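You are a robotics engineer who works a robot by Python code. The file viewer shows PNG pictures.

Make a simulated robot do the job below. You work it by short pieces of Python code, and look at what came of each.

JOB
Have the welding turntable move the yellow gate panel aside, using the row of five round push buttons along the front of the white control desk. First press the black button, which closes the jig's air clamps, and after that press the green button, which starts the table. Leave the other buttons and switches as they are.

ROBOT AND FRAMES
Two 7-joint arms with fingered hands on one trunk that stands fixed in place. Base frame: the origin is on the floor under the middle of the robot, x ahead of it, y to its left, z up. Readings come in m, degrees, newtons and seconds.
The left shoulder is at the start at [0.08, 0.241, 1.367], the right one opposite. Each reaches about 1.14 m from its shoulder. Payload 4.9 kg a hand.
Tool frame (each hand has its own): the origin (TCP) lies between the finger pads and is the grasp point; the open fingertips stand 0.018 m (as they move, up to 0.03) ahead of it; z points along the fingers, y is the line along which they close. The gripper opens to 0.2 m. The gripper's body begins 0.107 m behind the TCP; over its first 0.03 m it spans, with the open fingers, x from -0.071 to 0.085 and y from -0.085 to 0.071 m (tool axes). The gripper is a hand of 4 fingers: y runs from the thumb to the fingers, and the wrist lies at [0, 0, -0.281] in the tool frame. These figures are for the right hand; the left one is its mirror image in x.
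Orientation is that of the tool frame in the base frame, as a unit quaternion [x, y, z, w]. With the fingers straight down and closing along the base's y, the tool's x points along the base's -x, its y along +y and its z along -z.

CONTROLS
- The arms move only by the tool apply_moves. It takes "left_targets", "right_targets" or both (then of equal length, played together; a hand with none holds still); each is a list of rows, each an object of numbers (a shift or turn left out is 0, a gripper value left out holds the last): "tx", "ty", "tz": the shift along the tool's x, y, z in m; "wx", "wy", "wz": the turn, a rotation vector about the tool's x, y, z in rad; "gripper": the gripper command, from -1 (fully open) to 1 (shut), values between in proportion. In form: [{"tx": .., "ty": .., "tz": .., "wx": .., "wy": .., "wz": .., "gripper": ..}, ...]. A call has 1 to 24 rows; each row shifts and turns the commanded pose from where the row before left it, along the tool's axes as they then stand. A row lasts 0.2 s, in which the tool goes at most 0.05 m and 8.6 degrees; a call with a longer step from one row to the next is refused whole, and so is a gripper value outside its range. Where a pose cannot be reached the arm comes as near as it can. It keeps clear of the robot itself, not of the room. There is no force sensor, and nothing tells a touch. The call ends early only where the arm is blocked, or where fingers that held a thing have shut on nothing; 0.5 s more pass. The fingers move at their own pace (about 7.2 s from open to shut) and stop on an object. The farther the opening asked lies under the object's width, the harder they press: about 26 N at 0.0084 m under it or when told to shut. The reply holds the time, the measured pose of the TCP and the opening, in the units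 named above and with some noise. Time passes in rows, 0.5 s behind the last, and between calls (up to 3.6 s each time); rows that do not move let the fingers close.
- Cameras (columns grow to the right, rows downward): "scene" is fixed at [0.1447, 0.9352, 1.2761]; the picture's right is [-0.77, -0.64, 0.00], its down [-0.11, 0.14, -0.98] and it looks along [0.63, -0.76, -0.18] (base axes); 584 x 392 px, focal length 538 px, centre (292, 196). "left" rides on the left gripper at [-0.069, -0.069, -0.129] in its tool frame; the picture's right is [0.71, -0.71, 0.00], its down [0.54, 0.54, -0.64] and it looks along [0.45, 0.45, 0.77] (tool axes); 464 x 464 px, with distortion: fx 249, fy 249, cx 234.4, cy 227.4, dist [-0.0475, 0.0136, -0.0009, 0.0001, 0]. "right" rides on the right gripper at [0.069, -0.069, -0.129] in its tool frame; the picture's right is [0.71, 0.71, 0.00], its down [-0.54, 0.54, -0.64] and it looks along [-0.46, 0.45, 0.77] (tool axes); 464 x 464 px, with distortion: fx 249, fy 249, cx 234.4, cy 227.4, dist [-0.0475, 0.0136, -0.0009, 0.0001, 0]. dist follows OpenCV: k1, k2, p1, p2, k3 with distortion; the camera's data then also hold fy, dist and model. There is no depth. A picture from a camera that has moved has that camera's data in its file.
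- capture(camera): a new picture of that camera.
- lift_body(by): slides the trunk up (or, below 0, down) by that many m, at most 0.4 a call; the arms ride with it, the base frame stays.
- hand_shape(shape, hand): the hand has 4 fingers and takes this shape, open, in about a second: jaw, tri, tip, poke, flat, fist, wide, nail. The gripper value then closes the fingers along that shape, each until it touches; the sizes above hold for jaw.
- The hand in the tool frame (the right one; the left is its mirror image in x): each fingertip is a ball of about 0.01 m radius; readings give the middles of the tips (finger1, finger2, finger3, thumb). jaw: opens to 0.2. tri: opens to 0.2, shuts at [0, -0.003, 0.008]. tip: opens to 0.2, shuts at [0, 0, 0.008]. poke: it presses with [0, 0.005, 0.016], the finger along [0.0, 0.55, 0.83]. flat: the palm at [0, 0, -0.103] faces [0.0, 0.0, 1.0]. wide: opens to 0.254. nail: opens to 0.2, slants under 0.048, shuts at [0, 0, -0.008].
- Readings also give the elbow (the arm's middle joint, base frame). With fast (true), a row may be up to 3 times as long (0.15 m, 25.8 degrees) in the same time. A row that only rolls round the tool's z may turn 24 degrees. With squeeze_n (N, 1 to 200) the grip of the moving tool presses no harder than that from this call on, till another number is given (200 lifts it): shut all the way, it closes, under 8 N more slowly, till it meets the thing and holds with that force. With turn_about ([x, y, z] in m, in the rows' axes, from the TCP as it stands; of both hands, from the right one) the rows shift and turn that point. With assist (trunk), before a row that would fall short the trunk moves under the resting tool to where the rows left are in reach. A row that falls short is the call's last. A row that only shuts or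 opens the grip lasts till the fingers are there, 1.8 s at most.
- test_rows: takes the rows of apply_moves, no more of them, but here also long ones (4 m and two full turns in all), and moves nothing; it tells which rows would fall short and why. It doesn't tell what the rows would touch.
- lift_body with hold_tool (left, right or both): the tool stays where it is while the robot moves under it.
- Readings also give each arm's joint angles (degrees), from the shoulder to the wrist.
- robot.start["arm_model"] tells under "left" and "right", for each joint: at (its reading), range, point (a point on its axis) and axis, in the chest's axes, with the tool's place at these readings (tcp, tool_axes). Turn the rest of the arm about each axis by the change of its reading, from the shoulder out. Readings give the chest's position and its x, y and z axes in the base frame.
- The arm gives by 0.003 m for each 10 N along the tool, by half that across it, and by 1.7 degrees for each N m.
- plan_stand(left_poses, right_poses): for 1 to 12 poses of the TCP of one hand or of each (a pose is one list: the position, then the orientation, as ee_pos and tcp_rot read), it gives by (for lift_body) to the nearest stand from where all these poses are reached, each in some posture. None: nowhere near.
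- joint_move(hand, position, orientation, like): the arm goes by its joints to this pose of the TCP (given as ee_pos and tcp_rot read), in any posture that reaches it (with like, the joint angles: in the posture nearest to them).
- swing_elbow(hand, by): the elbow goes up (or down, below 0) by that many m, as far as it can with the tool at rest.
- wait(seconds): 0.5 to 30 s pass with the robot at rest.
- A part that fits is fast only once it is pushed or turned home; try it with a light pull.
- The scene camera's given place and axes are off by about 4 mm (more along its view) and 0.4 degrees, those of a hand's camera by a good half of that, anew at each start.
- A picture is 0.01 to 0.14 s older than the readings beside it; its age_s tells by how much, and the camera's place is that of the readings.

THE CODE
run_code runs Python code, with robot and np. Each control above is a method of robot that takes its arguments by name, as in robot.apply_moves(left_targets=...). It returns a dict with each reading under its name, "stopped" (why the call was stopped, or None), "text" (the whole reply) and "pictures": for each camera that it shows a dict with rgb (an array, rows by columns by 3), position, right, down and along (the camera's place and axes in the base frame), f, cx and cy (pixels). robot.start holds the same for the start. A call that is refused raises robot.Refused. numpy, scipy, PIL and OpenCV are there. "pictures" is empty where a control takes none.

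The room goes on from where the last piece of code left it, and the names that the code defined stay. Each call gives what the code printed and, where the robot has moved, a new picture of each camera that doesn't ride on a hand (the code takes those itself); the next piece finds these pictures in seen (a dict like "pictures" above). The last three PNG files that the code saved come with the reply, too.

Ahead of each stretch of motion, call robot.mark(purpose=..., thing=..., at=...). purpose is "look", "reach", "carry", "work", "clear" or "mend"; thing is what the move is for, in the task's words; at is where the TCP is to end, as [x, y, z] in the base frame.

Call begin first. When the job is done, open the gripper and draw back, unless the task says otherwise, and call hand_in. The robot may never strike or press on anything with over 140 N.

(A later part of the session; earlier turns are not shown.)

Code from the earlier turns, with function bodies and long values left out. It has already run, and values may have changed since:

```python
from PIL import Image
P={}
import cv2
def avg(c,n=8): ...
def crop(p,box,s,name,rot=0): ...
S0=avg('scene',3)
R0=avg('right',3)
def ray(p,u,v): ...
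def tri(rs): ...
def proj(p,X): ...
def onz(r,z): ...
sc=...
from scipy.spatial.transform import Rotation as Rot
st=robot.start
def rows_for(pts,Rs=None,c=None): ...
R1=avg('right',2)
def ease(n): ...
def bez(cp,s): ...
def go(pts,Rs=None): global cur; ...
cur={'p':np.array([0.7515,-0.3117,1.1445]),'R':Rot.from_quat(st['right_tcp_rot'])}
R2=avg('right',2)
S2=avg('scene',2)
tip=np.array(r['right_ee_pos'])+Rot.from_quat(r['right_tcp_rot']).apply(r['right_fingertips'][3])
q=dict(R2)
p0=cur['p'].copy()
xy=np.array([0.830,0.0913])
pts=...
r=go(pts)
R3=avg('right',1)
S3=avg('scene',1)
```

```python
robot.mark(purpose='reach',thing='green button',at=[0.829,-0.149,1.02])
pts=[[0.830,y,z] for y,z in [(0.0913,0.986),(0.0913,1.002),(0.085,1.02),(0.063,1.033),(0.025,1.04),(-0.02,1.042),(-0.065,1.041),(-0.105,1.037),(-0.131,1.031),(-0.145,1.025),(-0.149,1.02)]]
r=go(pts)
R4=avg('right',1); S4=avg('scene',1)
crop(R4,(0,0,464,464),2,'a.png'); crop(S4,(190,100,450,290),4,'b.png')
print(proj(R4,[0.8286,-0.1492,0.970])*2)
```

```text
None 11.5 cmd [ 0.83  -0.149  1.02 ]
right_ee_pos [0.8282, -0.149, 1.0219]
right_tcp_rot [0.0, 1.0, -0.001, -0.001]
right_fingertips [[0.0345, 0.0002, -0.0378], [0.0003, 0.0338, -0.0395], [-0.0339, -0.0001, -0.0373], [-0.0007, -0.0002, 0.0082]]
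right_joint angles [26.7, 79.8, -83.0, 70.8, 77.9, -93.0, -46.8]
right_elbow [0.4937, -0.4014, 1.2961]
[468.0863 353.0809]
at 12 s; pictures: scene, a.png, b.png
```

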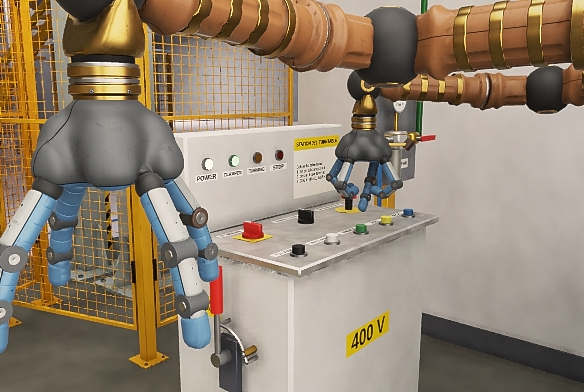

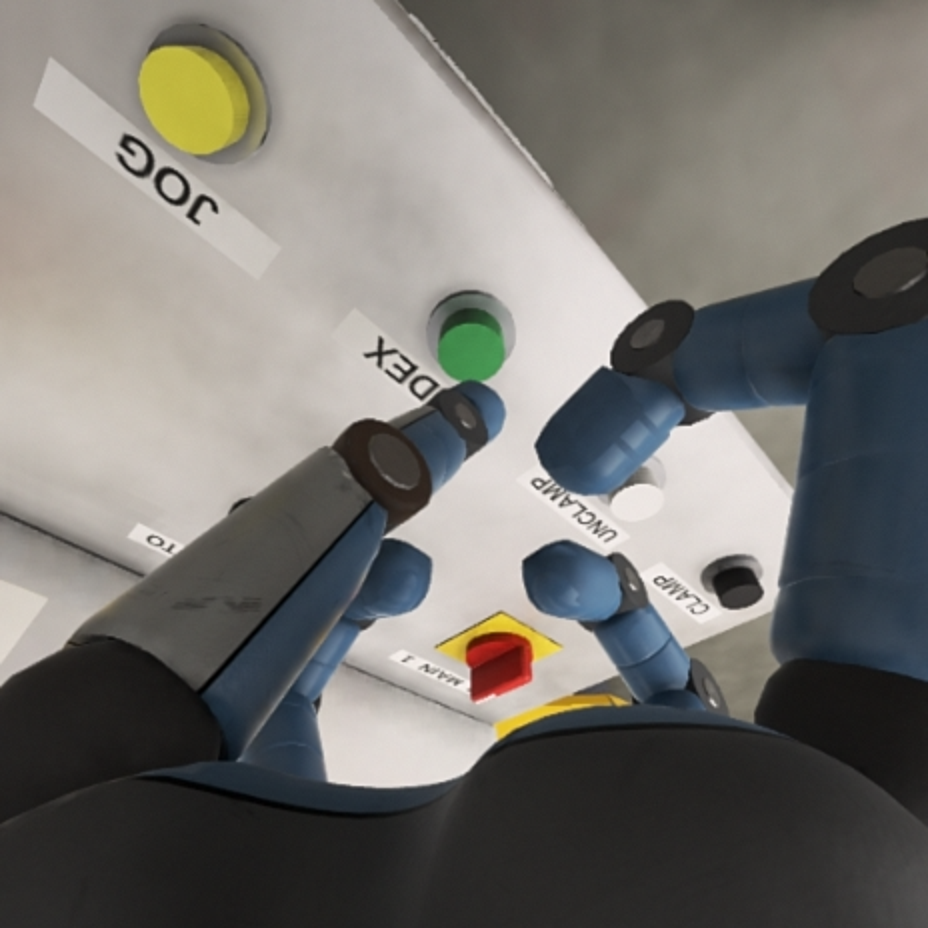

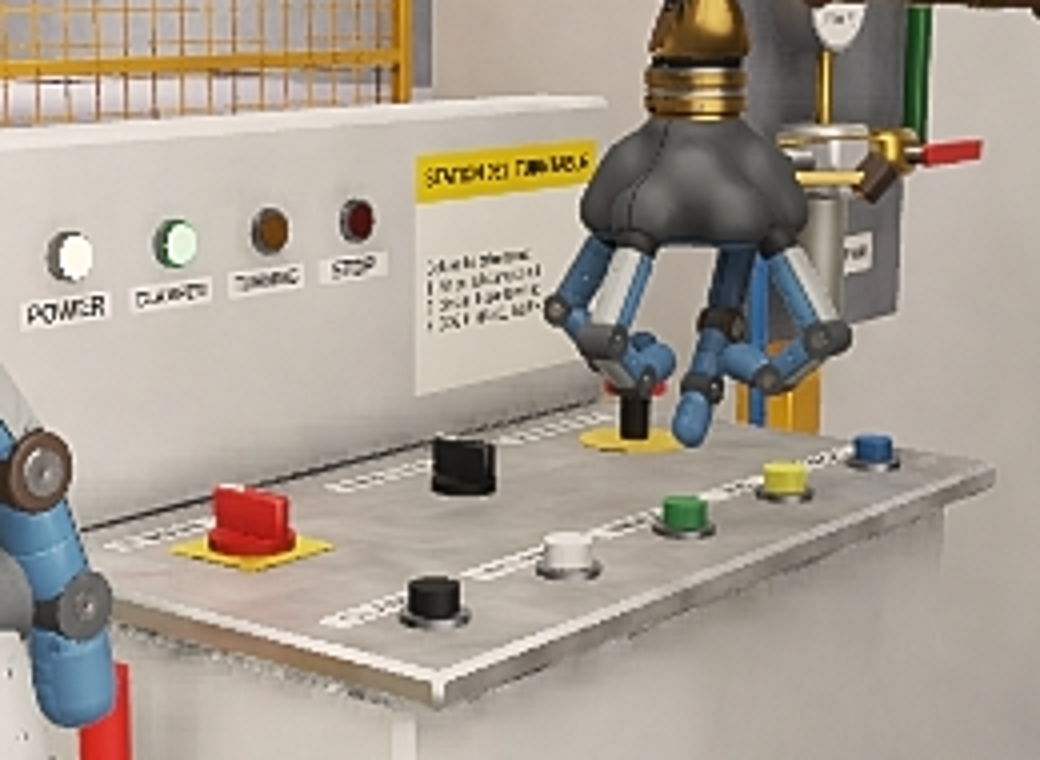

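```python
pp=[onz(ray(P['left'],u/2,v/2),0) for u,v in [(198,10),(198,80),(195,145),(175,245),(148,320)]]
pp+=[onz(ray(R2,u/2,v/2),0) for u,v in [(690,440),(742,470),(785,505)]]
pp+=[onz(ray(R1,u/2,v/2),0) for u,v in [(713,494),(758,516)]]
pp=np.array(pp)[:,:2]; print(pp)
A=np.c_[2*pp,np.ones(len(pp))]; s=np.linalg.lstsq(A,(pp**2).sum(1),rcond=None)[0]
c=s[:2]; rad=np.sqrt(s[2]+c@c); print(c,rad,np.linalg.norm(pp-c,axis=1))
print('left hand dist',np.linalg.norm(np.array([0.576,0.669])-c))
print(onz(ray(R2,480/2,630/2),0),onz(ray(R2,480/2,630/2),0.1))
```

```text
[[1.0458 0.9137]
 [0.9962 1.0142]
 [0.9478 1.1257]
 [0.8861 1.3578]
 [0.8534 1.5961]
 [0.9378 1.1303]
 [0.8806 1.3579]
 [0.8476 1.6157]
 [0.9443 1.1324]
 [0.8776 1.3663]]
[2.3296 1.6481] 1.4784738434967604 [1.479  1.4764 1.4773 1.4725 1.4771 1.485  1.4778 1.4823 1.4782 1.4791]
left hand dist 2.0084465933062132
[2.1119 1.4377 0.    ] [1.9948 1.3152 0.1   ]
at 12 s; pictures: none, as the robot has not moved
```

```python
print(onz(ray(R4,471/2-.5,353/2-.5),0.970))
robot.mark(purpose='work',thing='green button',at=[0.828,-0.149,0.978])
r=go([[0.830,-0.149,z] for z in (1.013,1.003,0.994,0.987,0.982,0.9785,0.9765)])
R5=avg('right',1); S5=avg('scene',1)
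crop(R5,(150,130,330,290),5,'a.png'); crop(S5,(190,100,450,290),4,'b.png')
```

```text
[ 0.8277 -0.149   0.97  ]
None 13.4 cmd [ 0.83   -0.149   0.9765]
right_ee_pos [0.8282, -0.1495, 0.9814]
right_tcp_rot [0.001, 1.0, -0.002, -0.001]
right_fingertips [[0.0345, 0.0002, -0.0378], [0.0003, 0.0338, -0.0395], [-0.0339, -0.0001, -0.0373], [0.0003, 0.0021, 0.0069]]
right_joint angles [26.2, 77.0, -84.0, 69.2, 75.4, -90.8, -47.7]
right_elbow [0.4913, -0.3978, 1.2709]
at 14 s; pictures: scene, a.png, b.png
```

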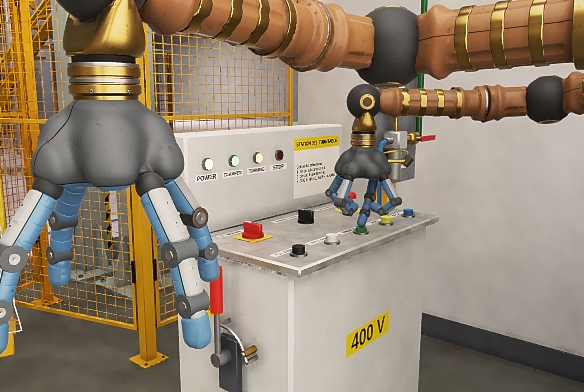

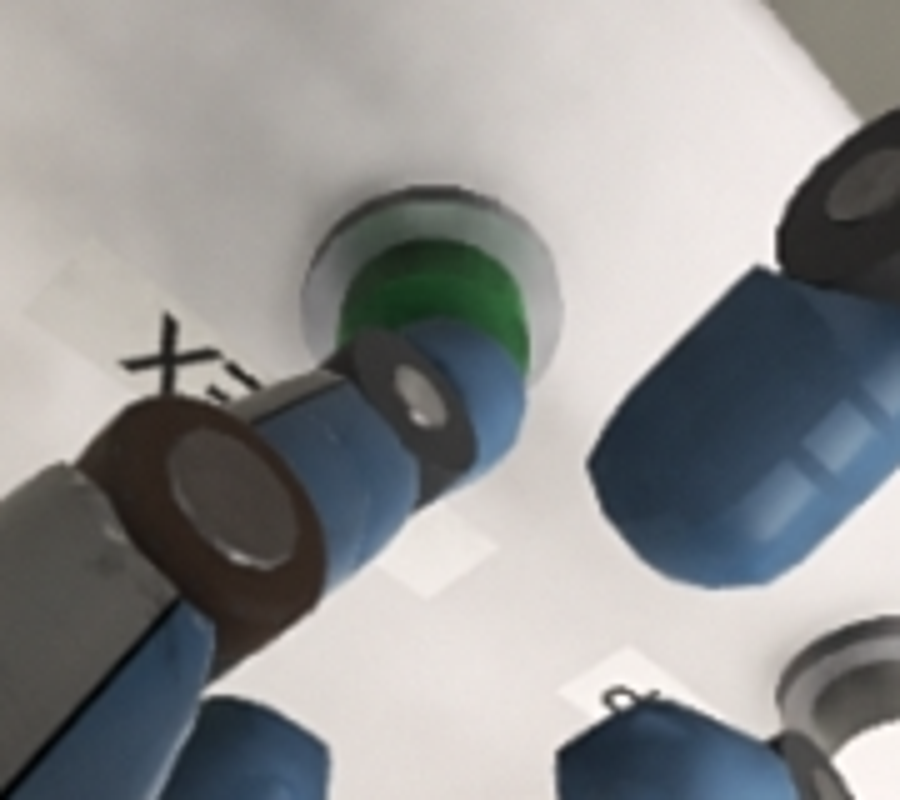

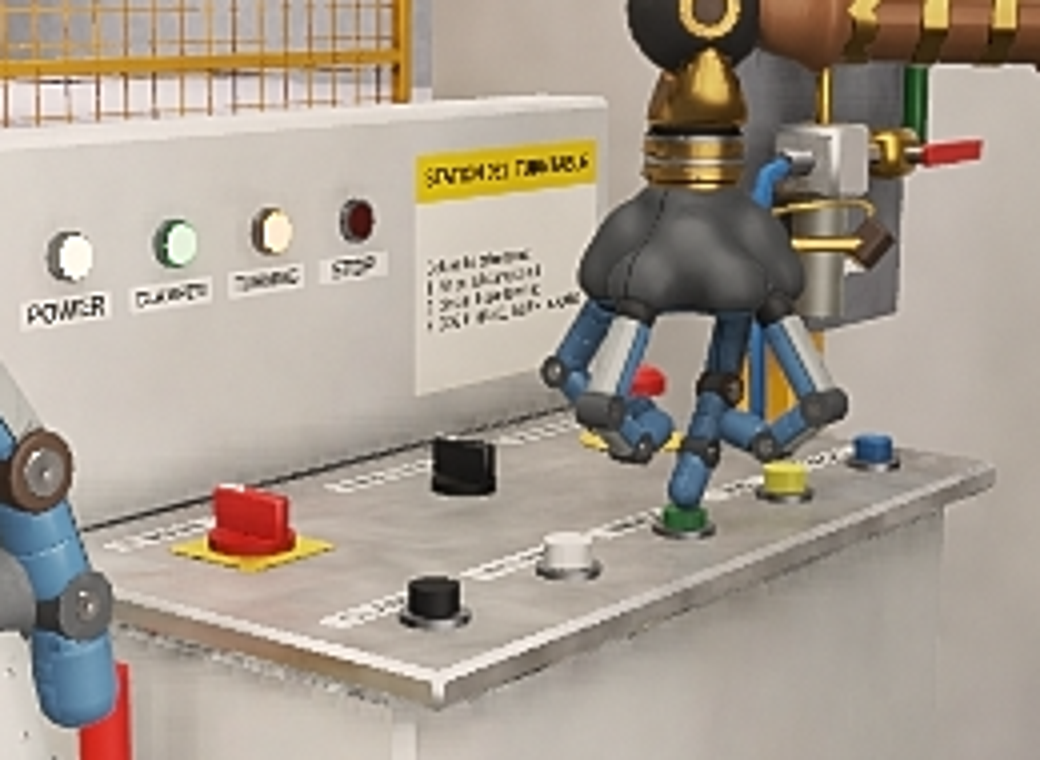

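```python
robot.mark(purpose='clear',thing='green button',at=[0.72,-0.2,1.12])
p0=cur['p'].copy()
pts=[bez([p0,p0+[0,0,0.06],p0+[0,0,0.12],[0.72,-0.2,1.12]],s) for s in ease(9)]
print(np.linalg.norm(np.diff([p0]+pts,axis=0),axis=1))
r=go(pts)
R6=avg('right',1); S6=avg('scene',1)
crop(R6,(0,0,464,464),2,'a.png'); crop(S6,(0,0,584,392),2,'b.png')
```

```text
[0.0054 0.0156 0.0235 0.0282 0.0309 0.0341 0.0353 0.0281 0.0109]
None 16.7 cmd [ 0.72 -0.2   1.12]
right_ee_pos [0.7202, -0.2011, 1.1205]
right_tcp_rot [0.001, 1.0, 0.0, 0.0]
right_fingertips [[0.0345, 0.0002, -0.0378], [0.0003, 0.0338, -0.0395], [-0.0339, -0.0001, -0.0373], [0.0, -0.0001, 0.008]]
right_joint angles [41.7, 86.2, -81.4, 96.5, 86.8, -98.7, -35.7]
right_elbow [0.4404, -0.5082, 1.3452]
at 17 s; pictures: scene, a.png, b.png
```

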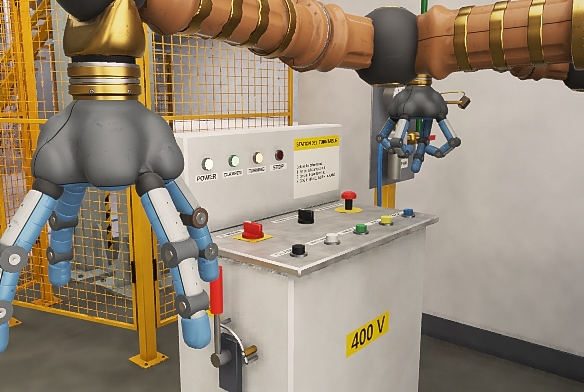

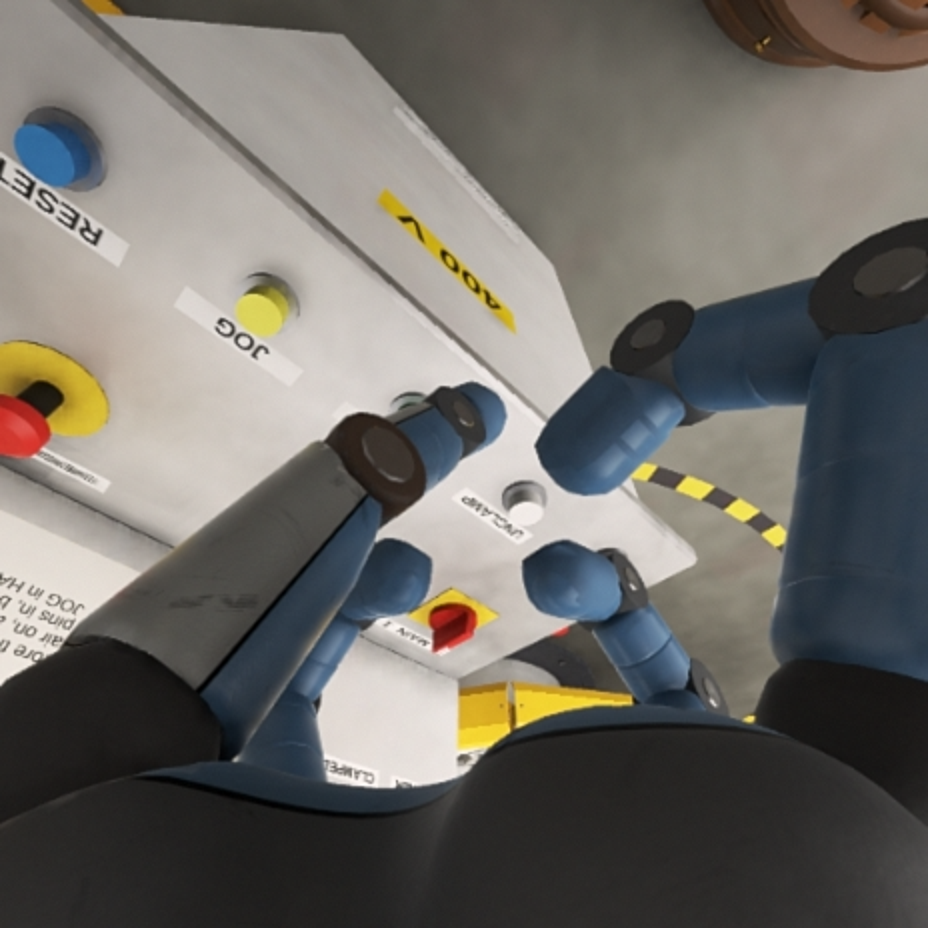

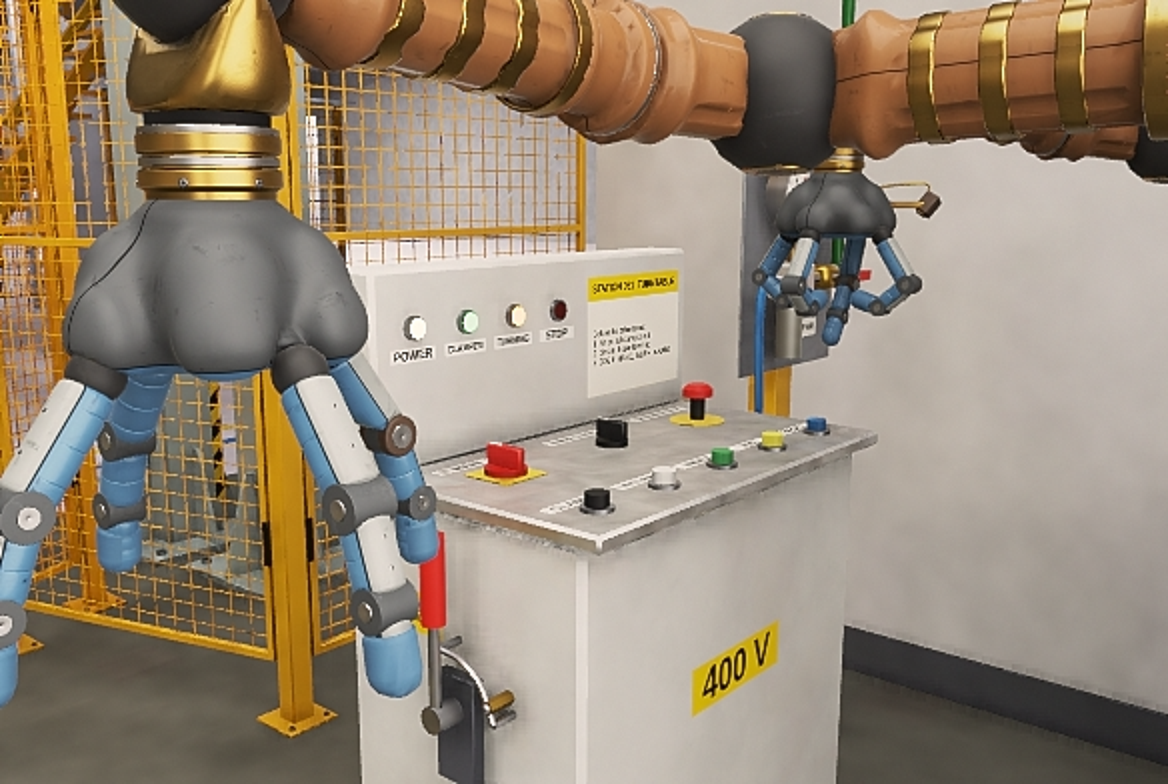

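```python
def lamps(p): return [p['rgb'][v-2:v+3,u-1:u+2].mean((0,1)).round() for u,v in [(208,164),(234,160),(258,157),(279,155)]]
print(lamps(S0),lamps(S6))
fr=[R6]
for i in range(8):
    r=robot.wait(seconds=1.0); S7=avg('scene',1); fr.append(avg('right',1)); L=lamps(S7); print(r['time'],L)
    if L[2][1]<150: break
ims=[cv2.resize(f['rgb'][290:400,200:400],None,fx=3,fy=3,interpolation=cv2.INTER_CUBIC) for f in (fr[0],fr[len(fr)//2],fr[-1])]
Image.fromarray(np.vstack(ims)).save('a.png')
```

```text
[array([255., 250., 237.]), array([32., 70., 34.]), array([105.,  63.,  20.]), array([70., 22., 18.])] [array([254., 249., 237.]), array([233., 245., 223.]), array([254., 237., 210.]), array([70., 23., 19.])]
20.6 [array([255., 250., 237.]), array([232., 244., 222.]), array([105.,  64.,  21.]), array([70., 23., 19.])]
at 21 s; pictures: scene, a.png
```

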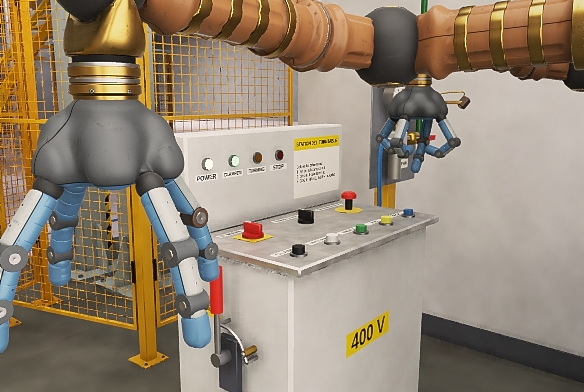

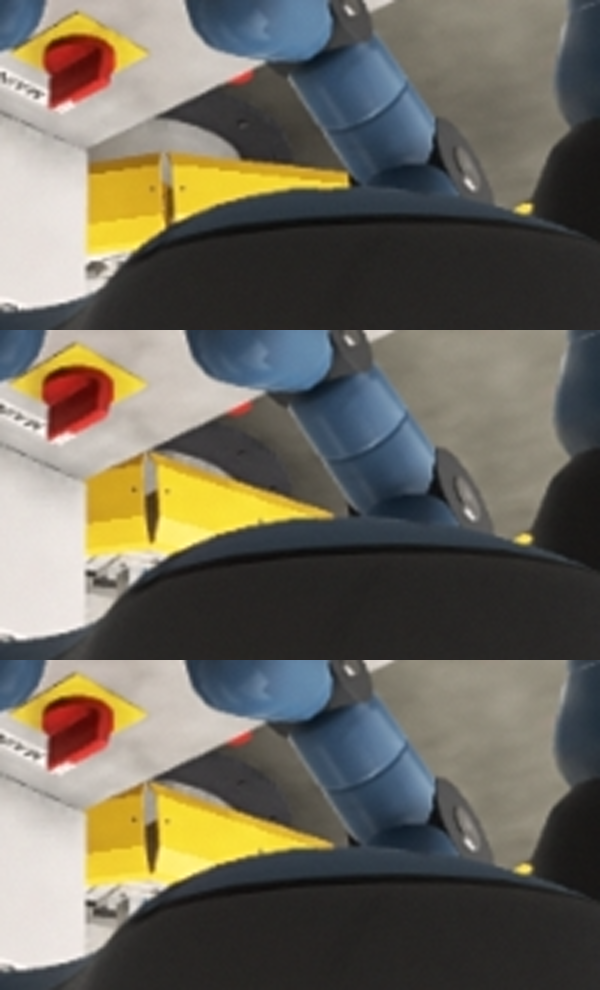

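```python
robot.mark(purpose='clear',thing='control desk',at=[0.72,-0.2,1.12])
r=robot.hand_shape(shape='jaw',hand='right'); print(r['text'])
R8=avg('right',1); S8=avg('scene',1); print(lamps(S8))
crop(R8,(0,0,464,464),2,'a.png',180)
ims=[cv2.resize(f['rgb'][290:400,200:400],None,fx=3,fy=3,interpolation=cv2.INTER_CUBIC) for f in (R0,fr[-1],R8)]
Image.fromarray(np.vstack(ims)).save('b.png')
```

```text
time: 21.6
left_ee_pos: [0.5764, 0.6691, 1.0957]
left_tcp_rot: [0.0, 1.0, -0.001, -0.001]
left_opening: 0.2
left_shape: jaw
left_fingertips: [[-0.1102, 0.0004, 0.0084], [0.0, 0.1104, 0.0082], [0.1101, 0.0, 0.0077], [-0.0004, -0.1104, 0.0082]]
left_joint angles: [-3.1, 86.6, 84.9, 93.5, -86.7, -95.2, -0.1]
left_elbow: [0.5286, 0.258, 1.345]
right_ee_pos: [0.7197, -0.201, 1.1209]
right_tcp_rot: [0.0, 1.0, 0.0, -0.002]
right_opening: 0.1911
right_shape: jaw
right_fingertips: [[0.1067, -0.0001, 0.0088], [0.0003, 0.1065, 0.0089], [-0.1068, 0.0004, 0.0093], [-0.0001, -0.1071, 0.0089]]
right_joint angles: [41.7, 86.1, -81.4, 96.5, 86.9, -98.9, -35.7]
right_elbow: [0.4404, -0.5082, 1.3452]
trunk travel left (down, up): [-0.385, 0.455]
chest position: [0.0072, -0.0001, 1.3671]
chest axes: [[1.0, 0.0, -0.0054], [0.0, 1.0, -0.0002], [0.0054, 0.0002, 1.0]]
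[array([254., 249., 237.]), array([232., 244., 223.]), array([105.,  64.,  21.]), array([70., 22., 18.])]
at 22 s; pictures: scene, a.png, b.png
```

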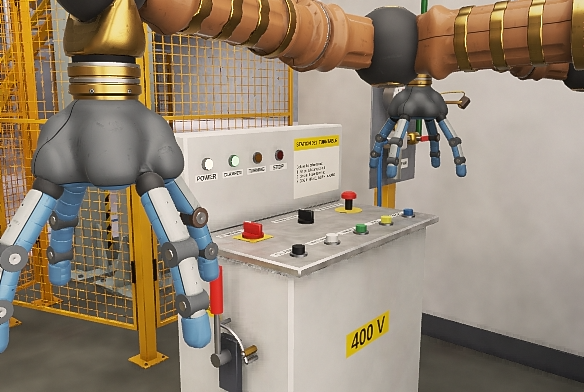

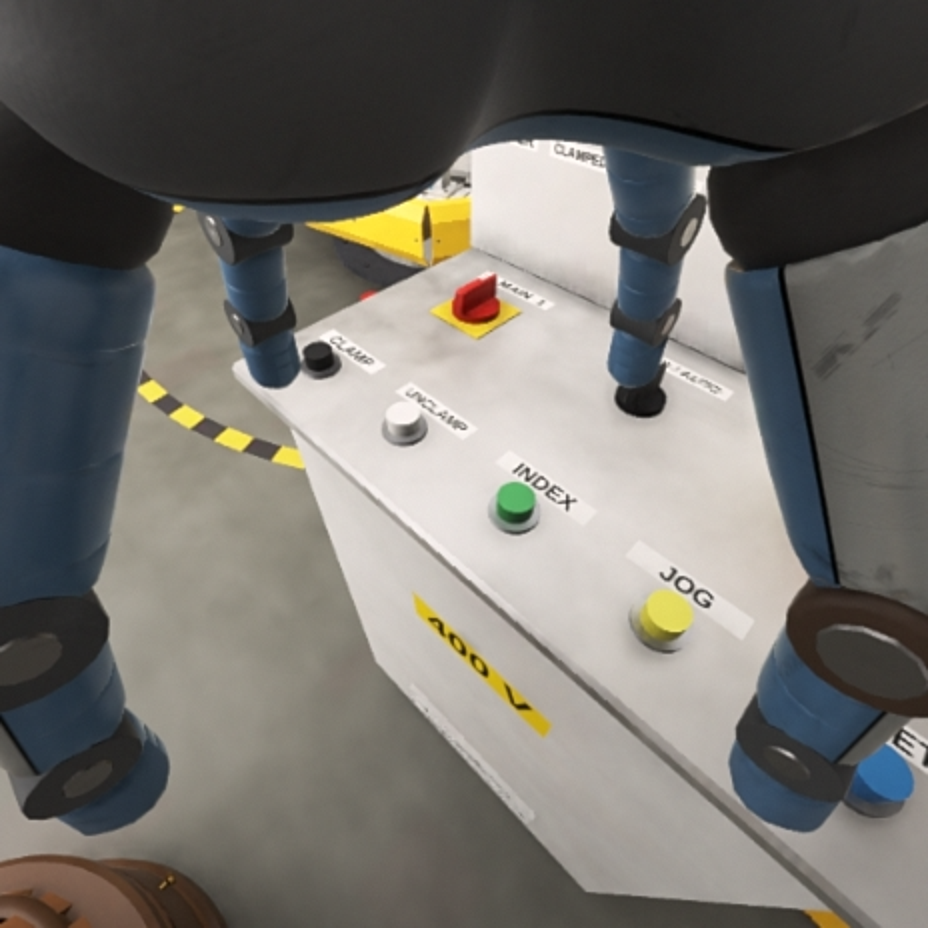

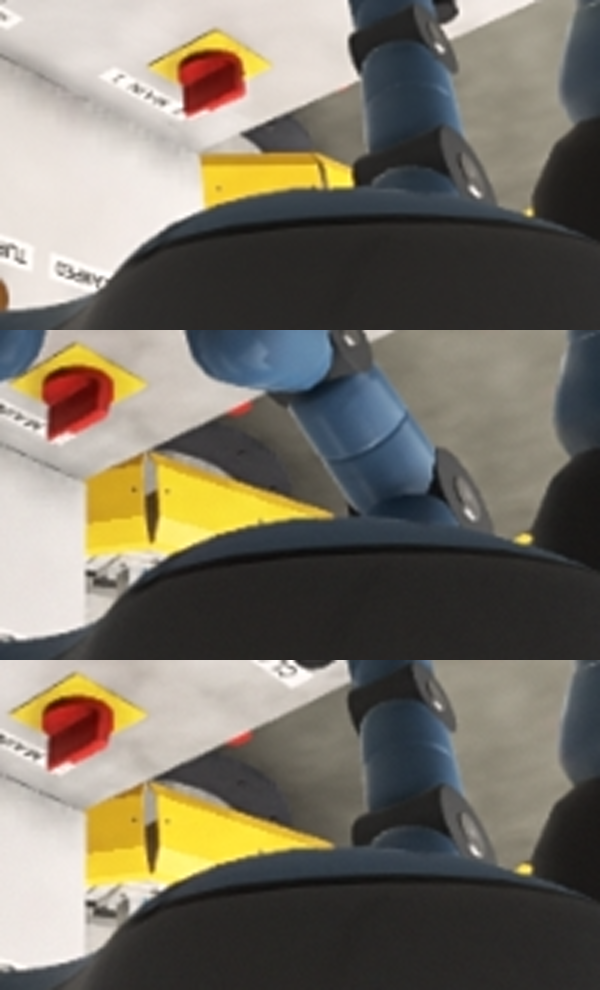

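Request:
hand_in()

```text
Handed in.
```

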